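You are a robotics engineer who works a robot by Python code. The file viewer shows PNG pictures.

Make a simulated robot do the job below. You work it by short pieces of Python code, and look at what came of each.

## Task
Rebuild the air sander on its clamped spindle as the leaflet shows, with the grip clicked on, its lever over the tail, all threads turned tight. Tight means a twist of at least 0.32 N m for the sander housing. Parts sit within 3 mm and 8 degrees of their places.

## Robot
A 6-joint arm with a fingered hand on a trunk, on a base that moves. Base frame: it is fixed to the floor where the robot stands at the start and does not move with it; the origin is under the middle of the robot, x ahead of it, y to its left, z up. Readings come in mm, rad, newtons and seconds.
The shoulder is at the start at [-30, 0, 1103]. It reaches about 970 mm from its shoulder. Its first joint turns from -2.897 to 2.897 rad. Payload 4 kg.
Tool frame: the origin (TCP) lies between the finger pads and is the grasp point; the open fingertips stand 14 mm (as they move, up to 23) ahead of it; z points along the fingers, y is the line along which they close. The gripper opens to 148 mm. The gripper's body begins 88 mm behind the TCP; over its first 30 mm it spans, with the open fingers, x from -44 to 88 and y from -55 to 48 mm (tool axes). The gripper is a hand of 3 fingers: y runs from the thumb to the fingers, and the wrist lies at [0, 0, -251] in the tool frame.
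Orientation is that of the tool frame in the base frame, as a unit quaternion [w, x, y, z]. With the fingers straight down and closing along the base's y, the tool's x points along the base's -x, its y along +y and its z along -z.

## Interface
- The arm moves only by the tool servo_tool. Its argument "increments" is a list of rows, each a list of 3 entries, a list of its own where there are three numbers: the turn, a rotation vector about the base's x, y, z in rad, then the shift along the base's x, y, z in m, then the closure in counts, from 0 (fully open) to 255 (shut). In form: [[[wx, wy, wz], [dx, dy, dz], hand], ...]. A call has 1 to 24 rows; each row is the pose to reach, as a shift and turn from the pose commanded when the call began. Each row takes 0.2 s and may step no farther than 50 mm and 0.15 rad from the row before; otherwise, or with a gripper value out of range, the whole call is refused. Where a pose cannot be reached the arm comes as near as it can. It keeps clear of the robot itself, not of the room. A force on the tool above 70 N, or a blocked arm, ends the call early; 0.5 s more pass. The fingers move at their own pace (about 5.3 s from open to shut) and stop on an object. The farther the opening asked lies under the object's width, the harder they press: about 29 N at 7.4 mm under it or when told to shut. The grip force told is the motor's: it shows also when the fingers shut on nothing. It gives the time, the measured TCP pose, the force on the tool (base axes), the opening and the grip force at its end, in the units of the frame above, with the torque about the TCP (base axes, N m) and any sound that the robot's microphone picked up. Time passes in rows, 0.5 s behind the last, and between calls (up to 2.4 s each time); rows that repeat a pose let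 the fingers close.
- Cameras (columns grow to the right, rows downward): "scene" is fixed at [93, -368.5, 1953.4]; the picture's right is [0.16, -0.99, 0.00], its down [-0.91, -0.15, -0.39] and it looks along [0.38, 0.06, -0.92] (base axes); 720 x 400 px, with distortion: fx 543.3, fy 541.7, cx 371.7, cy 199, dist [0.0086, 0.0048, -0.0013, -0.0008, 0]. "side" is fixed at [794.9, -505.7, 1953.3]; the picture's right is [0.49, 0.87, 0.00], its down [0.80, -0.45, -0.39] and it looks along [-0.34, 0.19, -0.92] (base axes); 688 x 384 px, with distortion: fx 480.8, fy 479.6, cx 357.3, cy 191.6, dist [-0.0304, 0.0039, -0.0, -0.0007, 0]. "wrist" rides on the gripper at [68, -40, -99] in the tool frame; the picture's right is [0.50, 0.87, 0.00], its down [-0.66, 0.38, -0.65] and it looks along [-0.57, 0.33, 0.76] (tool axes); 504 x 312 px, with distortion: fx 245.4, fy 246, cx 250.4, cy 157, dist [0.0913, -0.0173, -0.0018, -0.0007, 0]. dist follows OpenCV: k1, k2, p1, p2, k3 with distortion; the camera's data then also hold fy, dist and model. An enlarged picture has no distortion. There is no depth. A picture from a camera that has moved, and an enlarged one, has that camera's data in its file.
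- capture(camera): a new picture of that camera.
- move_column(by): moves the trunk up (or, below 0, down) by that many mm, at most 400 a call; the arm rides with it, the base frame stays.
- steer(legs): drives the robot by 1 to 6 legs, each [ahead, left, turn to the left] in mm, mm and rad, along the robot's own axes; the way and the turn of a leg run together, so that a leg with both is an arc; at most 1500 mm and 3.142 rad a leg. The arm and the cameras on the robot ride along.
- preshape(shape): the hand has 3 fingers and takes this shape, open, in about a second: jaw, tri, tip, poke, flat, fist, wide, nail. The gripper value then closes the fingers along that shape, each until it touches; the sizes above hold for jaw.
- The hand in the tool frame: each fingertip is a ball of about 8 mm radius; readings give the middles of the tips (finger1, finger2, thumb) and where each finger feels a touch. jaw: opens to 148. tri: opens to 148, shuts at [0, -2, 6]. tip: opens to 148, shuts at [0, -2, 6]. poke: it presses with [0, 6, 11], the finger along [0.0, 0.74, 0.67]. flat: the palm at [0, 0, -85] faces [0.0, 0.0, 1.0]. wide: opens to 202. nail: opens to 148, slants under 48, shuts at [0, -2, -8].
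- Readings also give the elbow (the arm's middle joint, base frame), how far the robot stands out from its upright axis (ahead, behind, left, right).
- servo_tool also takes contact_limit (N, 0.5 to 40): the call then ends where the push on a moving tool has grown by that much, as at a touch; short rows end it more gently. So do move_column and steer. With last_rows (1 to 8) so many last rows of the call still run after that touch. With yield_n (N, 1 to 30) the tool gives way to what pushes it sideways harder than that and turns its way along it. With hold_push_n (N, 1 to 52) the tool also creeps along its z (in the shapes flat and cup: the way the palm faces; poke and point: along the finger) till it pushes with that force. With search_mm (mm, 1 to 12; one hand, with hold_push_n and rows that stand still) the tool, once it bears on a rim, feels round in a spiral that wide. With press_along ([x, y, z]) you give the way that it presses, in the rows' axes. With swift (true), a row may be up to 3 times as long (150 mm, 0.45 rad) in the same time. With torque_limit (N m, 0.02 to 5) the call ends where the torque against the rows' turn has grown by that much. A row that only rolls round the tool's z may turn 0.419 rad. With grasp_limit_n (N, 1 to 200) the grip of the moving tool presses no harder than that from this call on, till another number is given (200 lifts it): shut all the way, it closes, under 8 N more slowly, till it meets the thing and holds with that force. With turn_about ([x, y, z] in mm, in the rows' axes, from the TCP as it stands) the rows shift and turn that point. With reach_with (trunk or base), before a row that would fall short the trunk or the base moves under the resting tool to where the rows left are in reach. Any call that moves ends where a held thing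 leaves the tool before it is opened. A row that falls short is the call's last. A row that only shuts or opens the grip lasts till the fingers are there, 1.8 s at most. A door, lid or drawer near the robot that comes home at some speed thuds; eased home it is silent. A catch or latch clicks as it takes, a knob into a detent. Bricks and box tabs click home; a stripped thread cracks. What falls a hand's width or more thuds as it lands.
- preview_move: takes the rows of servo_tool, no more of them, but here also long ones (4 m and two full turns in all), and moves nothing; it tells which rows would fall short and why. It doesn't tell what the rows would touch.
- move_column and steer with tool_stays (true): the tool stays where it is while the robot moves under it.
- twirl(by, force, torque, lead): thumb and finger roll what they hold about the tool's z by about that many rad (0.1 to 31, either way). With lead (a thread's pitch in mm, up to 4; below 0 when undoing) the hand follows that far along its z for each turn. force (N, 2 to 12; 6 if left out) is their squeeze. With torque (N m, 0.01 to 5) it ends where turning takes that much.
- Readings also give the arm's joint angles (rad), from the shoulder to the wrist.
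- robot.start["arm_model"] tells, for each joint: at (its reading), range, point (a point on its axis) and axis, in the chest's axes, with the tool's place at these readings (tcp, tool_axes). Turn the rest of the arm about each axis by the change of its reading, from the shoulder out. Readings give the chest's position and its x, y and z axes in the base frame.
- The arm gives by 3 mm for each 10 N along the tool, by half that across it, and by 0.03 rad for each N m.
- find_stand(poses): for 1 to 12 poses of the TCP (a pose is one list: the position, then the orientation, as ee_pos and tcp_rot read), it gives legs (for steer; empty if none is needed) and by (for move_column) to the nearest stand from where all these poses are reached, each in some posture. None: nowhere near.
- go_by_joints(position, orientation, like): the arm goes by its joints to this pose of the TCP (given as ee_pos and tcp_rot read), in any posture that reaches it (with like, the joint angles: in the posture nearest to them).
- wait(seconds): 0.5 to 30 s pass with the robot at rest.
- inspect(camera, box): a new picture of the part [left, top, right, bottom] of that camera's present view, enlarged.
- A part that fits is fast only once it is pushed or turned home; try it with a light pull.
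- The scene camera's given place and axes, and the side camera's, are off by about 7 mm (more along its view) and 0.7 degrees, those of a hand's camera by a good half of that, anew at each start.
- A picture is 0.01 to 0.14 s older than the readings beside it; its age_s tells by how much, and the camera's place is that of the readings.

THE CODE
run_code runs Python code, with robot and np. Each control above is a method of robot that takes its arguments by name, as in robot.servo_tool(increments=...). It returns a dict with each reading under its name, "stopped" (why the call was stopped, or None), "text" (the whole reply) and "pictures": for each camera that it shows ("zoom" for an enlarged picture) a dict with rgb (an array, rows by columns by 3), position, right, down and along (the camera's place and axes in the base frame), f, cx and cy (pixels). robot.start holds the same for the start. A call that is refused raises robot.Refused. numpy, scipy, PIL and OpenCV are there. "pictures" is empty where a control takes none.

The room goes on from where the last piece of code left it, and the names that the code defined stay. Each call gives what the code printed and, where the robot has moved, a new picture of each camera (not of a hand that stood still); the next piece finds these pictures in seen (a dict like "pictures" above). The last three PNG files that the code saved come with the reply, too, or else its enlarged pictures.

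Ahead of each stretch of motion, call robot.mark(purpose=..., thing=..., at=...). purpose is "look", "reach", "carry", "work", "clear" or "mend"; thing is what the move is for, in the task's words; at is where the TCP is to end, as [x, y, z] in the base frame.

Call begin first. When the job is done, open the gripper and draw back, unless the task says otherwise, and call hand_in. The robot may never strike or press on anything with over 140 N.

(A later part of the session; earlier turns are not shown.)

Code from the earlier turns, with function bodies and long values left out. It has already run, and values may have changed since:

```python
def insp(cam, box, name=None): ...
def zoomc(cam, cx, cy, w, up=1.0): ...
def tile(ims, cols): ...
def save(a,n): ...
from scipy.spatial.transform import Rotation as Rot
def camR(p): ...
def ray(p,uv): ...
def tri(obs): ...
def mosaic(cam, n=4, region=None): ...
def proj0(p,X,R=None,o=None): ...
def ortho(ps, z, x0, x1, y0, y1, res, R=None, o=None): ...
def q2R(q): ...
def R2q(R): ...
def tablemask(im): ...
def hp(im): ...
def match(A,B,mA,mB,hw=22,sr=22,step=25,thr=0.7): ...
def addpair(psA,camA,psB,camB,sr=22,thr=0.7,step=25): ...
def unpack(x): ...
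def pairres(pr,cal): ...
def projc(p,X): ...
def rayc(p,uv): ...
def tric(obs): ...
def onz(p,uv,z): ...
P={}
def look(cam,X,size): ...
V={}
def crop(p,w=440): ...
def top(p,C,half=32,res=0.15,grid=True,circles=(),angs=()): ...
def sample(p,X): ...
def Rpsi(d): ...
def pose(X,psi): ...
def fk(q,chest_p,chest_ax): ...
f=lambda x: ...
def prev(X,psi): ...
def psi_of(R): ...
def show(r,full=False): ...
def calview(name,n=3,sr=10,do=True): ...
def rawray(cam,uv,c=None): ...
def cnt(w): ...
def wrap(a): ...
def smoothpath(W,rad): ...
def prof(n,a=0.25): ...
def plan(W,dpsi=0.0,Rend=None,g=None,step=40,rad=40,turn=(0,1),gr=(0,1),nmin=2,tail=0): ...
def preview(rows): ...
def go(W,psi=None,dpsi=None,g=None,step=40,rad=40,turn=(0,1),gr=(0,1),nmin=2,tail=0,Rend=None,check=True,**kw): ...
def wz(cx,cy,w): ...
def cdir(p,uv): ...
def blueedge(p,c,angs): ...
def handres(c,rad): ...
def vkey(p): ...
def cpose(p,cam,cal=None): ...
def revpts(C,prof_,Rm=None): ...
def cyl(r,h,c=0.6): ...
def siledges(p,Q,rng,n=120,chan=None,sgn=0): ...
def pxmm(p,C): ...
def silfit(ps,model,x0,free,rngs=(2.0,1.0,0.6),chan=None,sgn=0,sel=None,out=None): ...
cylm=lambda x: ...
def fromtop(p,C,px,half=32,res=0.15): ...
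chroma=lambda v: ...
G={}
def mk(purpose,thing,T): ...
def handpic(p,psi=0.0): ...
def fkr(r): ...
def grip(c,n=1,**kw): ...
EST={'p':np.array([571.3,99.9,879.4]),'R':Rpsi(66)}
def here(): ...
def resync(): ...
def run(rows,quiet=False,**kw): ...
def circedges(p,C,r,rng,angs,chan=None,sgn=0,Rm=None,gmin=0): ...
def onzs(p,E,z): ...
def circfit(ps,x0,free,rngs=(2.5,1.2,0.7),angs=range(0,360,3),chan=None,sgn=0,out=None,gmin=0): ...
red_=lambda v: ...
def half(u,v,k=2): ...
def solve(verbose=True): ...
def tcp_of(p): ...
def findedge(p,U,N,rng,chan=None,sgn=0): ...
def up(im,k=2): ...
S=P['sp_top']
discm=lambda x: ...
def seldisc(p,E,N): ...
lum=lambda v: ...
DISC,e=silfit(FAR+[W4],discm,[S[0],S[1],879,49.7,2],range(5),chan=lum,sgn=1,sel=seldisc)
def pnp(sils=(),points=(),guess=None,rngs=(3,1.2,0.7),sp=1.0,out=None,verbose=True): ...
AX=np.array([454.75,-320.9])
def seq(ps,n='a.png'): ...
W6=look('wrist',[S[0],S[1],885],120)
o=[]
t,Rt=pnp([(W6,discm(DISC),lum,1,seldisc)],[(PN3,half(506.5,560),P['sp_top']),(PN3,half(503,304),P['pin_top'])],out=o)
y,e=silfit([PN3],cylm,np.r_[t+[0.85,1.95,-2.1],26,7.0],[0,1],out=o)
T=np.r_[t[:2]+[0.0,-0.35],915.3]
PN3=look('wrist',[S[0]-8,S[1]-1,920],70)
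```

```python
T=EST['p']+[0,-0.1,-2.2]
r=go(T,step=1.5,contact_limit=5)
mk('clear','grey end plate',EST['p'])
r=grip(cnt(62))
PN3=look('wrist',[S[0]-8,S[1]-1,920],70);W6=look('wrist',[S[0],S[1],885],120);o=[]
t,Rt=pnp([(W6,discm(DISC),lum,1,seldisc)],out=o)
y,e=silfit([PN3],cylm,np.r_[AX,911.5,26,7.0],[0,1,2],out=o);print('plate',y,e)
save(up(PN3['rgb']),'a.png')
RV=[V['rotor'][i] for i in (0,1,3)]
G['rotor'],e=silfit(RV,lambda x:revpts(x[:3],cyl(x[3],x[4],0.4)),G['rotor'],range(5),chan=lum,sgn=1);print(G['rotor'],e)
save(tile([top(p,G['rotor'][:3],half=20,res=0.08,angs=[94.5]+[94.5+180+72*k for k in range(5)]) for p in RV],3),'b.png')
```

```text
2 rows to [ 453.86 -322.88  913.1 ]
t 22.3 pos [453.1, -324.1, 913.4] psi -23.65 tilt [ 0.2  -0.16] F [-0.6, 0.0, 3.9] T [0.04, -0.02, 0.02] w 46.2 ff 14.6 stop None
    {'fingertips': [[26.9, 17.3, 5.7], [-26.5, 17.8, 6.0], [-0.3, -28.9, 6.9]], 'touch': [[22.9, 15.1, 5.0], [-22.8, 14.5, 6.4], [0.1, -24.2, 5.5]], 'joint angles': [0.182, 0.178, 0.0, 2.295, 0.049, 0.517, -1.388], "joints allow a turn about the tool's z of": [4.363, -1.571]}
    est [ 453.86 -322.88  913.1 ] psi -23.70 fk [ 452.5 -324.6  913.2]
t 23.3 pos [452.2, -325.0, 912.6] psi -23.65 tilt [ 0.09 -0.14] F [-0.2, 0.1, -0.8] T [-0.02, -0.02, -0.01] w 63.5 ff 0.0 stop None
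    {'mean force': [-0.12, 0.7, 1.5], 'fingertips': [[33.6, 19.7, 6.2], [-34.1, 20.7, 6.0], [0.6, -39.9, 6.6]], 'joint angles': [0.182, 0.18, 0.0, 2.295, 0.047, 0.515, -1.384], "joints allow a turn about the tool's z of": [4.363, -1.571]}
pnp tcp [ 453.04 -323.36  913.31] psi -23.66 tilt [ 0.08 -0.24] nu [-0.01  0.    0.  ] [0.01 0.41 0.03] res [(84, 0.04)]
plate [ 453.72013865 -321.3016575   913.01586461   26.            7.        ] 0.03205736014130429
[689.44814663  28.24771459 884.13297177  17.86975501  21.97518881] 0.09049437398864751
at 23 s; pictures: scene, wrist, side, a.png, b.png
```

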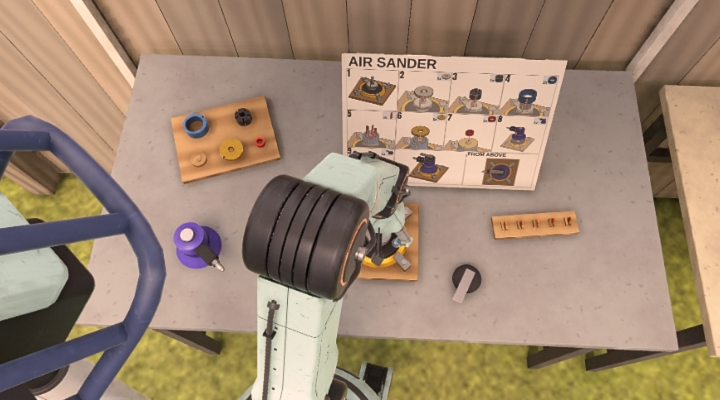

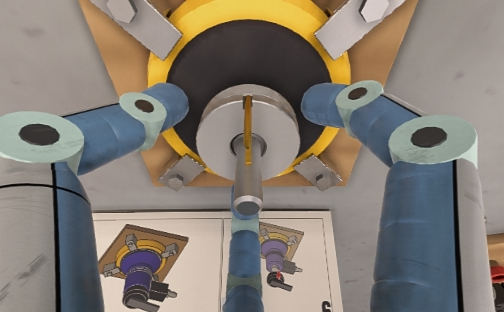

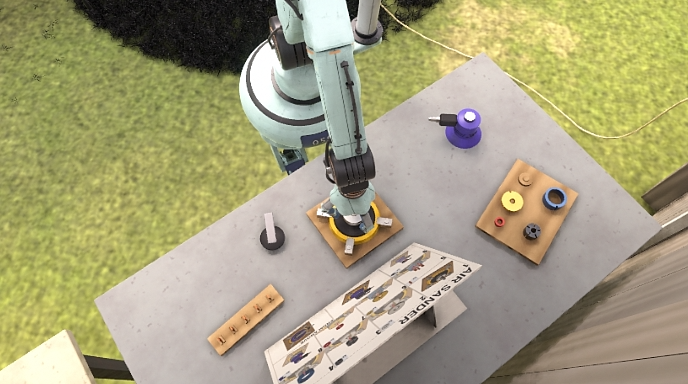

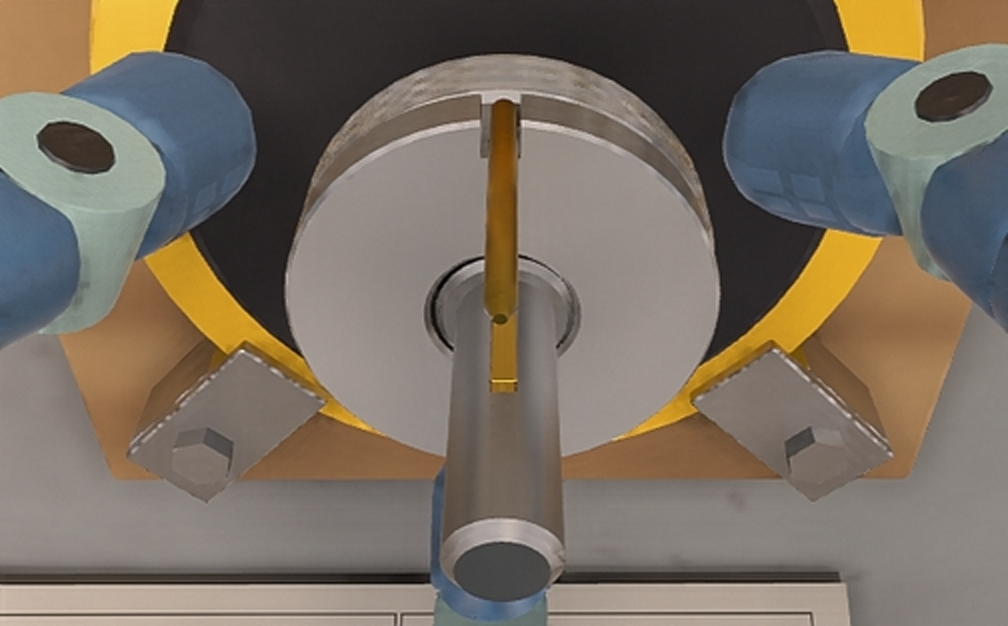

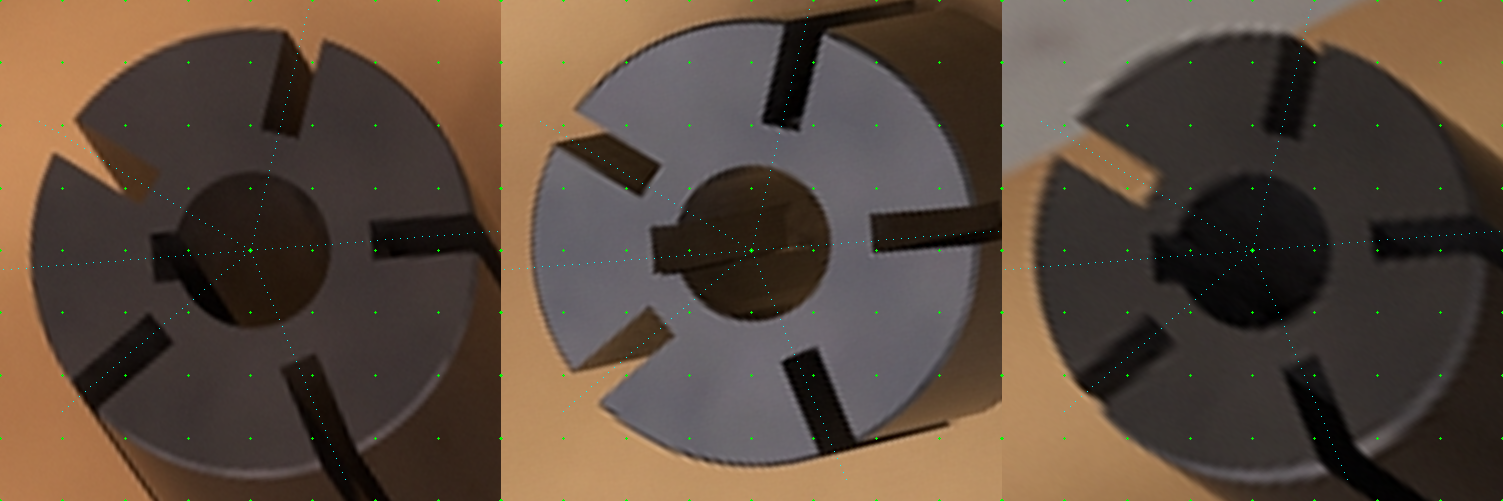

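```python
EST['p']=t.copy()
C=G['rotor'][:3];T=np.r_[C[:2],881.0]
mk('reach','rotor',T)
r=go([[t[0],t[1],1005],[520,-130,1000],[C[0],C[1],955],T+[0,0,22]],psi=-115.5,g=cnt(52),step=40,rad=35,turn=(0.15,0.9),gr=(0.35,0.8),tail=1)
p=look('wrist',C-[0,0,8],70);V['rotor'].append(p);o=[]
rotm=lambda x:revpts(x[:3],cyl(x[3],x[4],0.4))
y,e=silfit([handpic(p,-115.5)],rotm,np.r_[C-EST['p'],17.87,22],[0,1,2],rngs=(4,2,0.8),chan=lum,sgn=1,out=o);print(y,e,C-EST['p'])
save(up(o[0]),'a.png')
```

```text
20 rows to [689.45  28.25 903.  ]
t 27.6 pos [689.6, 26.3, 901.2] psi -115.42 tilt [-0.04 -0.16] F [0.4, -0.2, 0.6] T [-0.01, -0.01, -0.02] w 52.6 ff 0.0 stop None
    {'fingertips': [[30.2, 16.9, 5.7], [-30.1, 17.4, 6.0], [-0.3, -34.2, 5.6]], 'joint angles': [-0.466, 0.853, 0.0, 1.059, -0.079, 1.098, 0.934], "joints allow a turn about the tool's z of": [2.094, -3.84]}
    est [689.45  28.25 903.  ] psi -115.50 fk [690.   26.6 901.2]
[  2.74849982   0.78488601 -17.00484689  17.87        22.        ] 0.34822743965233777 [ 0.00000000e+00 -1.42108547e-14 -1.88670282e+01]
at 28 s; pictures: scene, wrist, side, a.png
```

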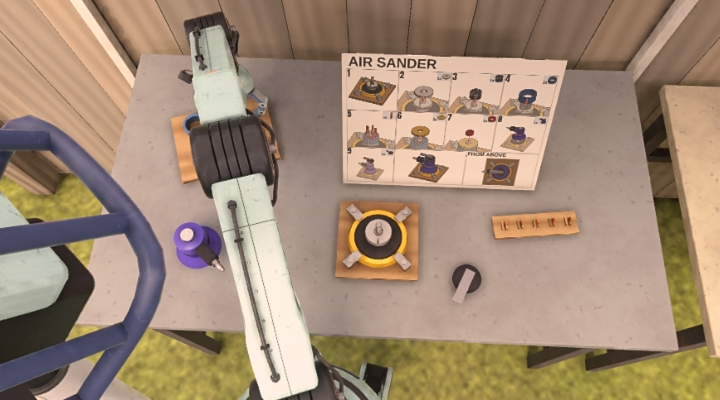

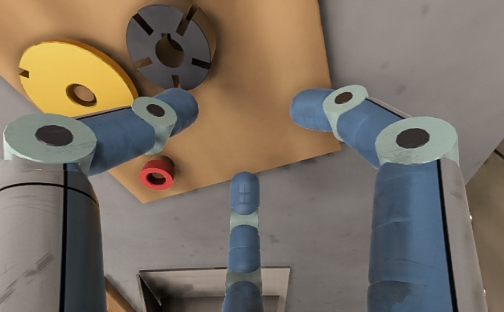

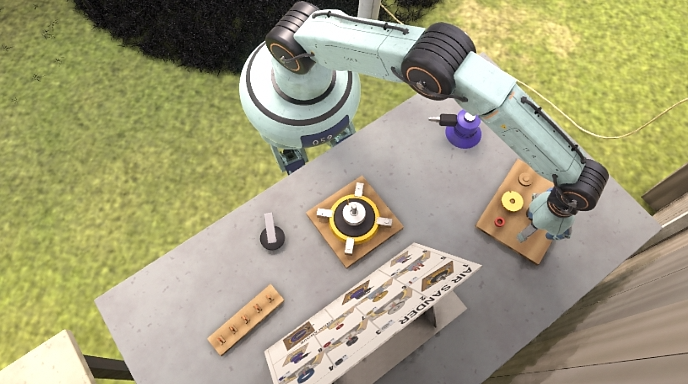

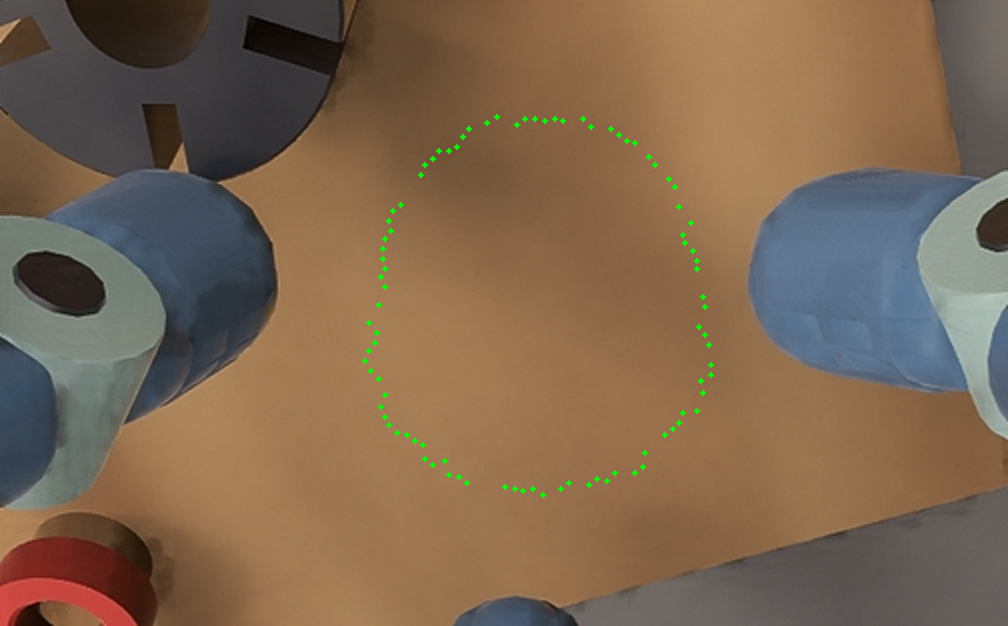

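```python
c=robot.capture(camera='wrist')['pictures']['wrist']
pp,uv=rawray('wrist',(169,50),c);Cn=onz(pp,uv,884.1);print(Cn,Cn-C)
pp,uv=rawray('wrist',(156,180),c);print('red',onz(pp,uv,878),G['red'])
pp,uv=rawray('wrist',(81,95),c);print('brass',onz(pp,uv,876),G['brass'])
p=look('wrist',Cn-[0,0,8],60);o=[];RN=p
y,e=silfit([p],rotm,np.r_[Cn,17.87,22],[0,1,2],rngs=(3,1.5,0.8),chan=lambda v:v[...,0],sgn=1,out=o);print(y,e)
yh,e=silfit([handpic(p,-115.5)],rotm,np.r_[y[:3]-tcp_of(p)[0],17.87,22],[0,1,2],rngs=(3,1.5,0.8),chan=lambda v:v[...,0],sgn=1);print(yh,e,tcp_of(p)[0])
save(tile([o[0],top(handpic(p,-115.5),yh[:3],half=20,res=0.08,angs=[94.5]+[94.5+180+72*k for k in range(5)])],2),'a.png')
save(tile([zoomc('scene',226,138,150)['rgb'],zoomc('side',528,205,170)['rgb'],look('scene',S-[0,0,30],90)['rgb'],look('side',S-[0,0,30],90)['rgb']],2),'b.png')
```

```text
[655.28919199  63.22683277 884.1       ] [-3.41589546e+01  3.49791182e+01 -3.29717700e-02]
red [633.16289254 -27.61348649 878.        ] [632.13348652 -25.44572836 878.23546518  10.9452754    8.12527003]
brass [605.03608401  32.46924201 876.        ] [603.75710689  32.93089214 876.33318459  26.1782691    6.72369726]
[655.53369754  61.92195023 884.49610252  17.87        22.        ] 0.0304977172118116
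[-35.42915953  35.39615127 -17.2495248   17.87        22.        ] 0.031609049155663246 [691.00418873  26.67330571 901.92444187]
at 28 s; pictures: a.png, b.png
```

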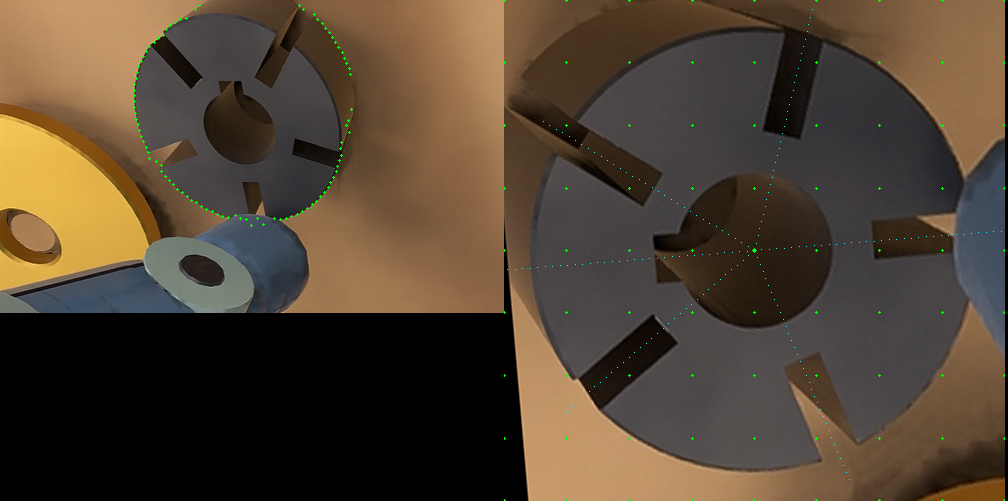

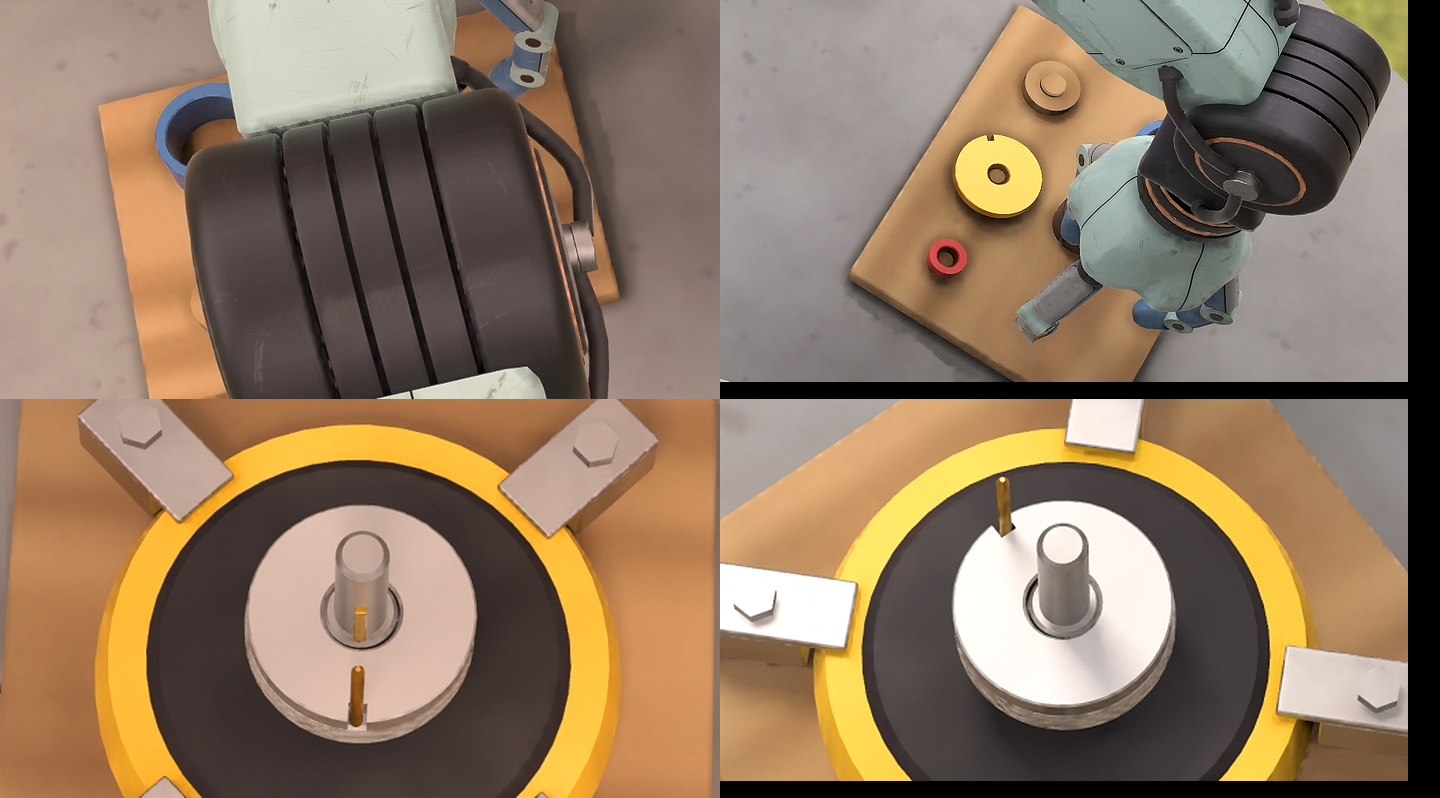

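```python
EST['p']=np.array([690.4,27.2,901.5]);C=EST['p']+yh[:3]
T=np.r_[C[:2],881.0]
mk('reach','rotor',T)
r=go([[686,31.5,911],[C[0],C[1],911],T],psi=-115.5,g=cnt(48),step=18,rad=12,tail=1)
p=look('wrist',C-[0,0,8],60);o=[]
yh,e=silfit([handpic(p,-115.5)],rotm,np.r_[C-EST['p'],17.87,22],[0,1,2],rngs=(3,1.5,0.8),chan=lambda v:v[...,0],sgn=1,out=o);print(yh,e)
save(up(o[0]),'a.png')
```

```text
7 rows to [654.97  62.6  881.  ]
t 29.2 pos [653.9, 63.2, 880.6] psi -115.42 tilt [-0.13 -0.22] F [0.7, -0.1, 1.2] T [-0.02, -0.04, 0.01] w 48.2 ff 0.1 stop None
    {'fingertips': [[27.9, 16.6, 6.8], [-27.5, 16.0, 5.6], [-0.7, -32.5, 5.6]], 'joint angles': [-0.539, 0.843, 0.0, 1.157, -0.094, 1.018, 1.021], "joints allow a turn about the tool's z of": [1.92, -4.014]}
    est [654.97  62.6  881.  ] psi -115.50 fk [654.4  62.5 879.9]
[-0.14632234 -1.00615133  2.78961738 17.87       22.        ] 0.05311066627582248
at 29 s; pictures: scene, wrist, side, a.png
```

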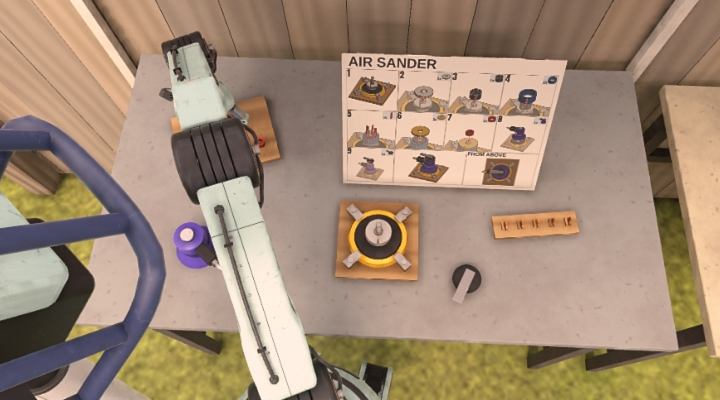

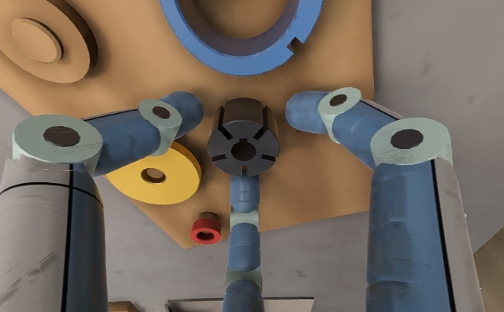

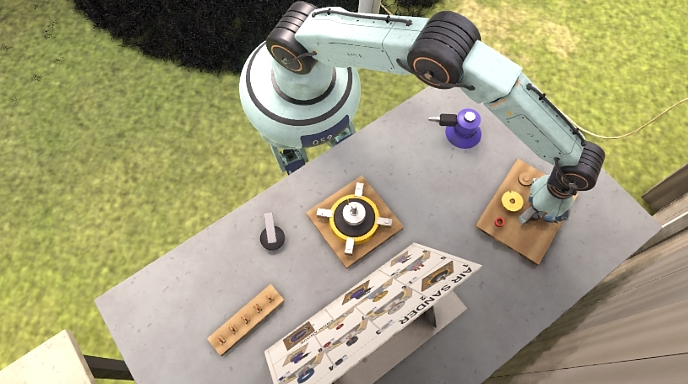

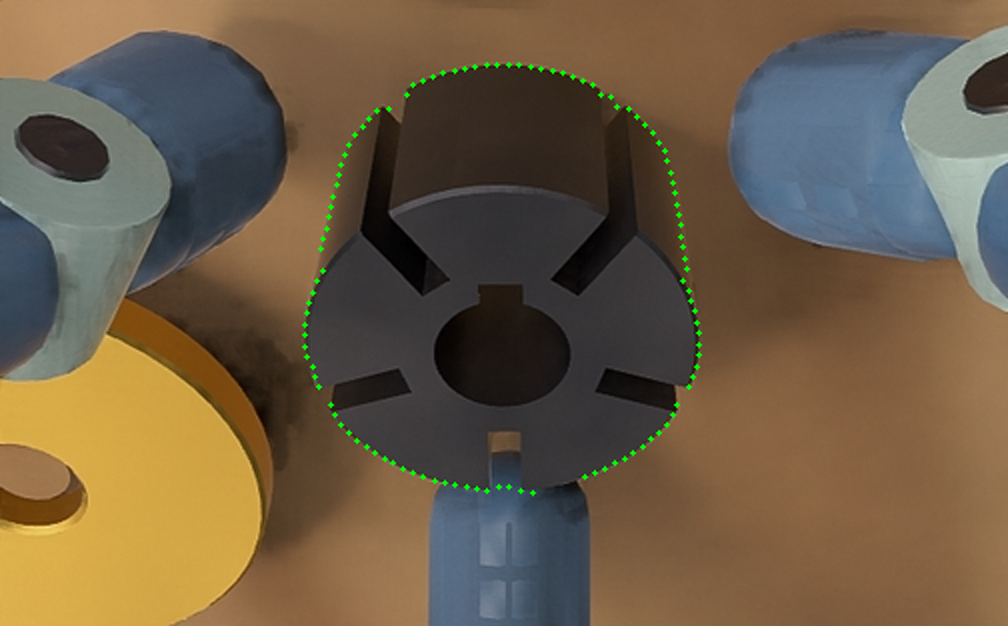

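```python
BL1=look('wrist',G['blue'][:3],90)
r=grip(255,2,grasp_limit_n=14)
assert len(r.get('touch',[]))==3 and 26<r['grip_width']<38
t=EST['p'];T=np.r_[AX-[1.3,2.0],972.5]
mk('carry','rotor',T)
r=go([[t[0],t[1],960],[520,-130,1010],[T[0],T[1],1010],T],psi=-23.2,step=40,rad=45,turn=(0.1,0.9),tail=2)
PN=look('wrist',[AX[0]-5,AX[1],957],70);W6=look('wrist',[S[0],S[1],890],120);o=[]
def tiltR(a,b): return Rot.from_rotvec(np.radians([-b,a,0])).as_matrix()   # top leans to +x by a, to +y by b (deg)
rotm2=lambda x:revpts(x[:3],cyl(x[3],x[4],0.4),tiltR(x[5],x[6]))
yh,e=silfit([handpic(PN,-23.2)],rotm2,[0.9,1.8,2.8,17.87,22,0,0],[0,1,2,5,6],rngs=(2,1.0,0.5),out=o);print(yh,e)
save(up(PN['rgb']),'a.png');save(tile([o[0],top(handpic(PN,-23.2),yh[:3],half=20,res=0.06,circles=[6.25],angs=[187]+[7+72*k for k in range(5)])],2),'b.png')
```

```text
t 30.6 pos [654.0, 63.2, 880.5] psi -115.42 tilt [-0.04 -0.16] F [0.9, -0.1, -0.5] T [0.0, 0.0, -0.01] w 32.1 ff 9.6 stop None
    {'mean force': [-0.02, -0.06, 0.25], 'fingertips': [[19.9, 12.0, 4.8], [-20.0, 11.6, 5.9], [-0.1, -23.0, 5.0]], 'touch': [[16.5, 7.3, 4.8], [-16.3, 9.3, 6.1], [-0.3, -18.4, 5.7]], 'joint angles': [-0.539, 0.841, 0.0, 1.159, -0.094, 1.016, 1.021], "joints allow a turn about the tool's z of": [1.92, -4.014]}
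20 rows to [ 453.45 -322.9   972.5 ]
t 34.8 pos [452.9, -323.4, 973.5] psi -23.18 tilt [ 0.09 -0.14] F [-0.3, 0.5, -1.2] T [0.01, 0.0, -0.02] w 31.8 ff 14.3 stop None
    {'mean force': [-0.12, 0.07, -1.53], 'fingertips': [[20.6, 10.4, 5.8], [-20.0, 11.6, 5.9], [-0.1, -23.0, 5.0]], 'touch': [[15.4, 7.8, 4.6], [-15.6, 8.9, 5.6], [0.3, -17.8, 4.7]], 'joint angles': [0.18, 0.042, 0.0, 2.25, 0.037, 0.698, -1.381], "joints allow a turn about the tool's z of": [4.363, -1.571]}
    est [ 453.45 -322.9   972.5 ] psi -23.20 fk [ 452.5 -322.4  972.5]
[ 0.63584023  0.20253575  2.94373007 17.87       22.         -0.73149212
 -0.13515498] 0.0336209360878002
at 35 s; pictures: scene, wrist, side, a.png, b.png
```

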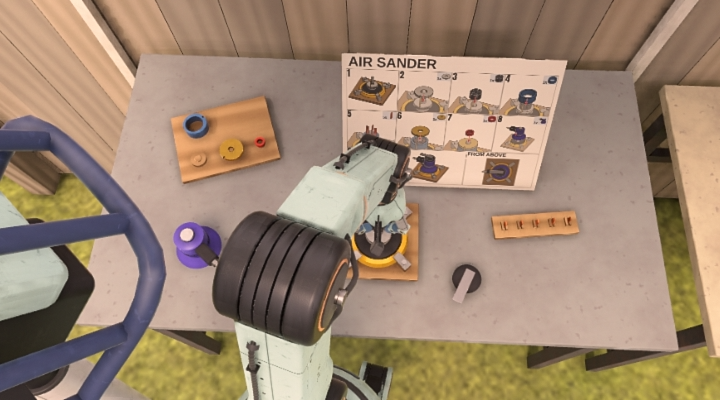

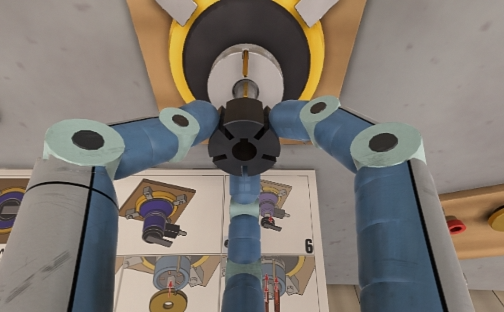

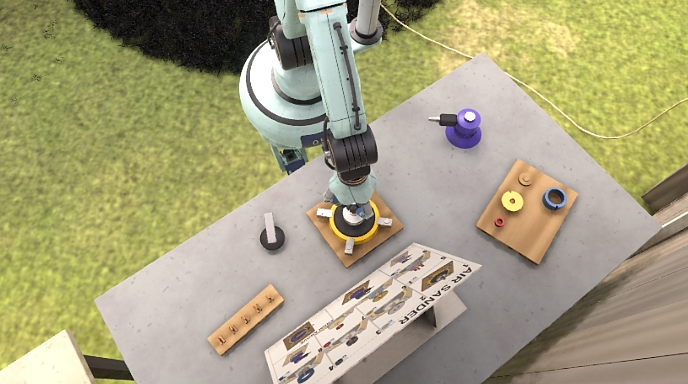

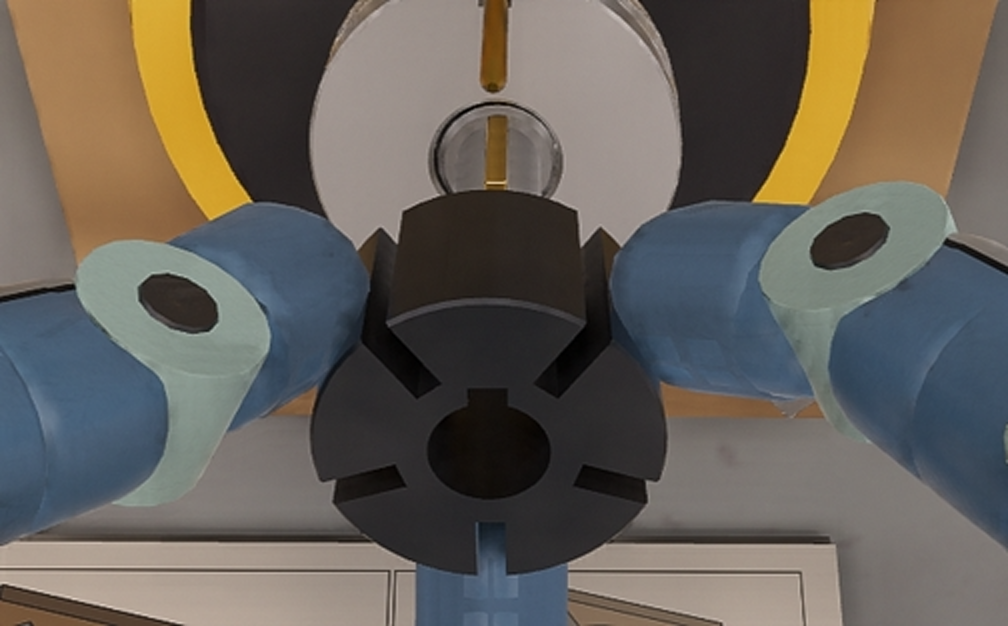

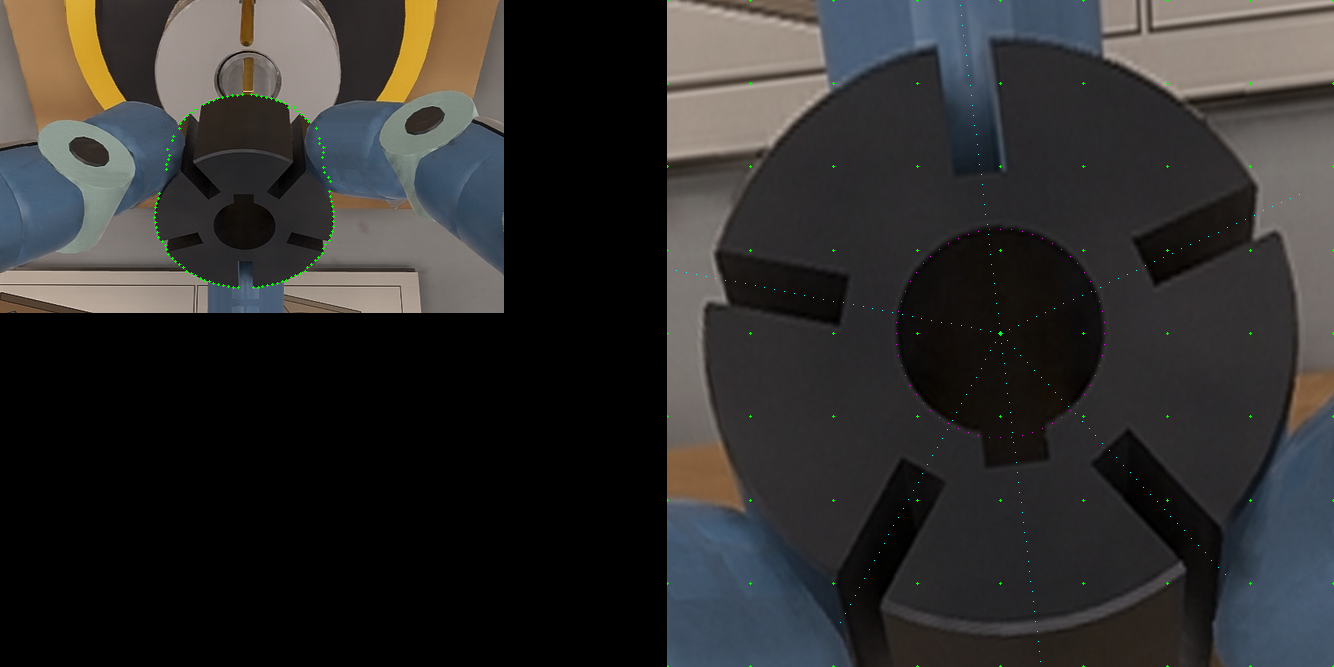

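```python
t,Rt=pnp([(W6,discm(DISC),lum,1,seldisc)],[(PN,half(493.5,86),P['pin_top'])])
off=Rt@Rpsi(-23.2).T@np.array([0.85,0.25,-15.0]);print(off)
EST['p']=t.copy()
T=np.r_[AX-off[:2],930.0];print(T-t)
assert np.linalg.norm((T-t)[:2])<3.5
mk('carry','rotor',T)
r=go([[T[0],T[1],t[2]-1.5],T],psi=-23.5,step=4,rad=1,turn=(0,0.1),tail=2,contact_limit=6)
PN3=look('wrist',[S[0]-8,S[1]-1,EST['p'][2]],70);seq([PN3])
```

```text
pnp tcp [ 452.99 -321.31  973.97] psi -23.16 tilt [ 0.16 -0.14] nu [0.08 0.08 0.03] [ 0.38  0.19 -0.6 ] res [(88, 0.04), (2, 0.09)]
[  0.89184828   0.21290845 -14.99814244]
[  0.86614454   0.20120397 -43.97283665]
17 rows to [ 453.86 -321.11  930.  ]
t 38.4 pos [453.6, -323.5, 931.3] psi -23.43 tilt [-0.02 -0.11] F [-0.6, 1.9, -0.9] T [-0.01, -0.02, -0.02] w 31.5 ff 14.0 stop None
    {'mean force': [-0.28, 0.73, -0.77], 'fingertips': [[20.6, 10.4, 5.8], [-20.0, 11.1, 6.0], [-0.1, -23.0, 5.0]], 'touch': [[16.3, 7.7, 5.0], [-16.8, 9.3, 5.8], [-0.8, -18.3, 4.7]], 'joint angles': [0.178, 0.14, 0.0, 2.281, 0.045, 0.571, -1.381], "joints allow a turn about the tool's z of": [4.363, -1.571]}
    est [ 453.86 -321.11  930.  ] psi -23.50 fk [ 453.6 -322.9  929.8]
at 38 s; pictures: scene, wrist, side, a.png
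```

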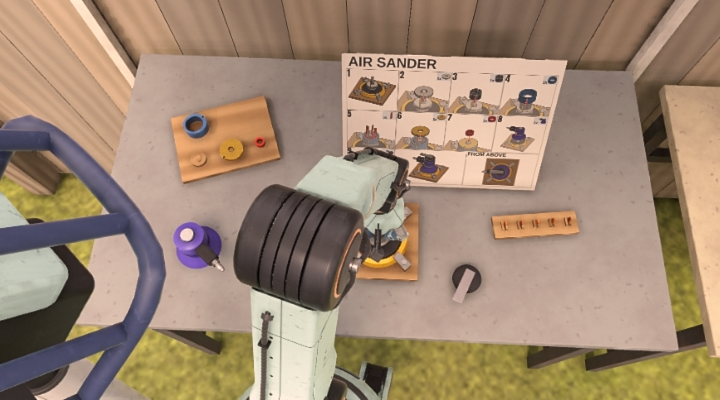

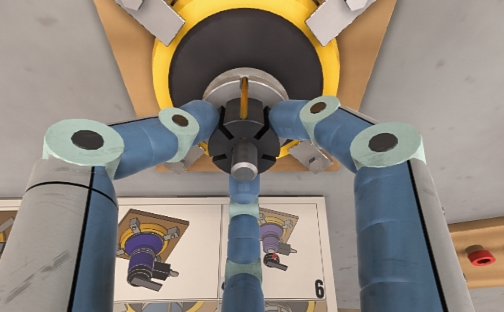

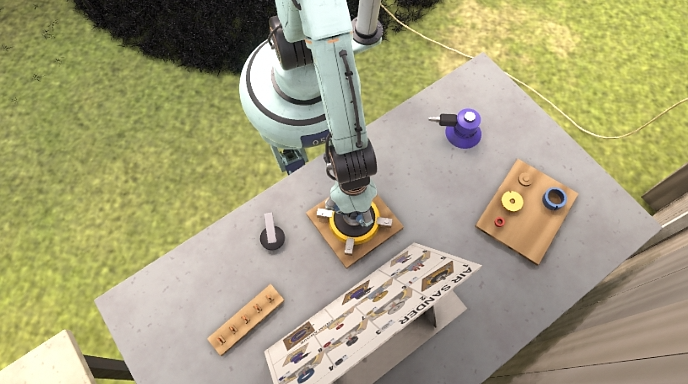

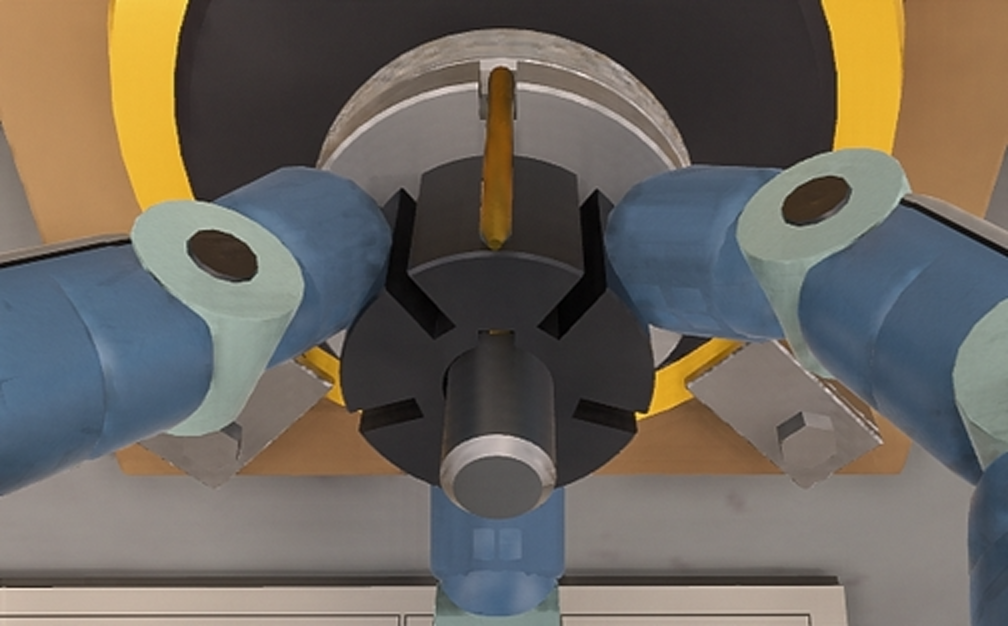

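```python
W6=look('wrist',[S[0],S[1],885],120)
t,Rt=pnp([(W6,discm(DISC),lum,1,seldisc)],[(PN3,half(498.5,486),P['sp_top']),(PN3,half(495,244),P['pin_top'])])
print('rotor top',t[2]+2.94)
assert t[2]+2.94<935
EST['p']=t.copy()
mk('clear','rotor',t)
r=grip(cnt(48))
BV=V['blue'][:3]
G['blue'],e=silfit(BV,cylm,G['blue'],range(5),chan=chroma,sgn=1);print(G['blue'],e)
BV2=[look(c,G['blue'][:3],75) for c in ['scene','side']]
print(silfit(BV2,cylm,G['blue'],range(3),chan=chroma,sgn=1))
save(tile([top(p,G['blue'][:3],half=29,res=0.1,angs=[326]) for p in BV2],2),'a.png')
```

```text
pnp tcp [ 453.98 -321.41  930.98] psi -23.49 tilt [ 0.12 -0.09] nu [0.01 0.07 0.05] [ 0.2   0.09 -1.28] res [(84, 0.04), (2, 0.1), (2, 0.05)]
rotor top 933.9181715026609
t 39.4 pos [453.5, -323.6, 930.8] psi -23.43 tilt [-0.02 -0.11] F [-0.6, 0.4, -0.1] T [0.0, 0.02, 0.02] w 48.0 ff 0.1 stop None
    {'mean force': [-0.07, 0.16, 0.18], 'fingertips': [[28.2, 15.6, 5.5], [-27.5, 15.5, 6.4], [0.5, -32.0, 6.4]], 'joint angles': [0.178, 0.14, 0.0, 2.283, 0.045, 0.569, -1.381], "joints allow a turn about the tool's z of": [4.363, -1.571]}
[649.29618388 127.71337407 884.17458582  26.19464952  22.20624255] 0.11819488293339181
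(array([649.31287285, 127.76687672, 883.76472349,  26.19464952,
        22.20624255]), 0.09442793266567956)
at 39 s; pictures: scene, wrist, side, a.png
```

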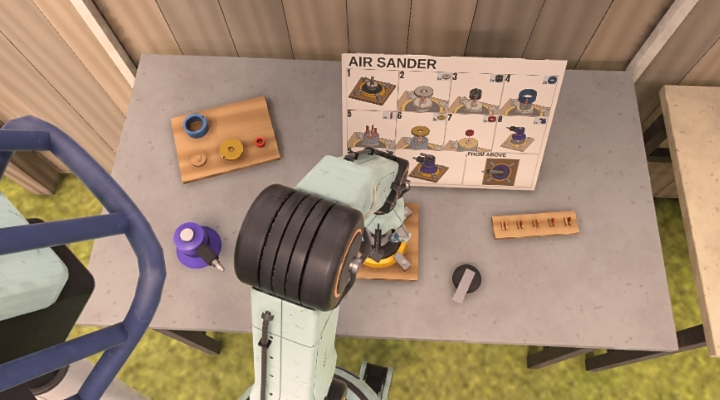

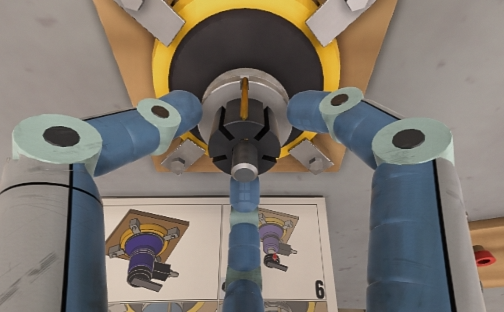

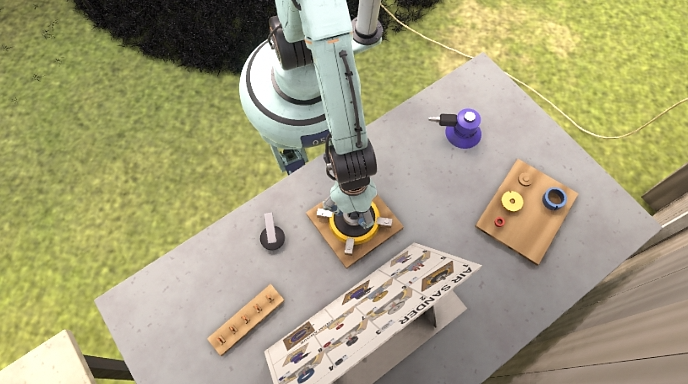

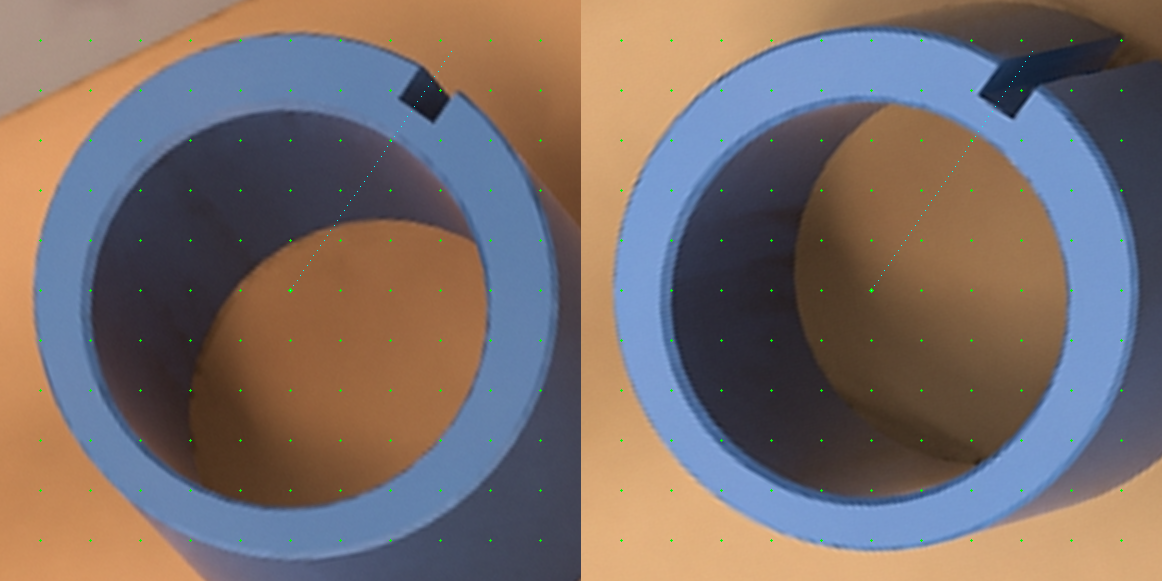

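```python
t=EST['p'];C=G['blue'][:3];T=np.r_[C[:2],882.0]
mk('reach','blue cylinder',T)
r=go([[t[0],t[1],1005],[520,-110,1000],[C[0],C[1],955],T+[0,0,24]],psi=110,g=cnt(68),step=40,rad=35,turn=(0.13,0.95),gr=(0.1,0.6),tail=1)
p=look('wrist',C-[0,0,8],90);o=[]
yh,e=silfit([handpic(p,110)],cylm,np.r_[C-EST['p'],26.05,22],[0,1,2],rngs=(4,2,0.8),chan=chroma,sgn=1,out=o);print(yh,e,C-EST['p'])
save(up(o[0]),'a.png')
RS=[look(c,[AX[0],AX[1],930],70) for c in ['scene','side']]
save(tile([top(p,np.r_[AX,933.6],half=29,res=0.08,circles=[17.8],angs=[187]+[7+72*k for k in range(5)]) for p in RS],2),'b.png')
```

```text
27 rows to [649.3  127.71 906.  ]
t 45.3 pos [649.2, 125.9, 905.1] psi 109.95 tilt [-0.32 -0.06] F [0.1, -0.2, 1.0] T [0.0, -0.01, 0.02] w 66.9 ff 0.1 stop None
    {'fingertips': [[35.6, 21.3, 6.3], [-35.9, 20.3, 5.7], [0.1, -42.1, 5.9]], 'joint angles': [-0.628, 0.918, 0.0, 0.941, -0.096, 1.166, -2.836], "joints allow a turn about the tool's z of": [5.76, -0.175]}
    est [649.3  127.71 906.  ] psi 110.00 fk [649.8 126.5 905. ]
[ -0.349464    -0.05878644 -21.10431632  26.05        22.        ] 0.05287411485341467 [  0.           0.         -21.82541418]
at 45 s; pictures: scene, wrist, side, a.png, b.png
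```

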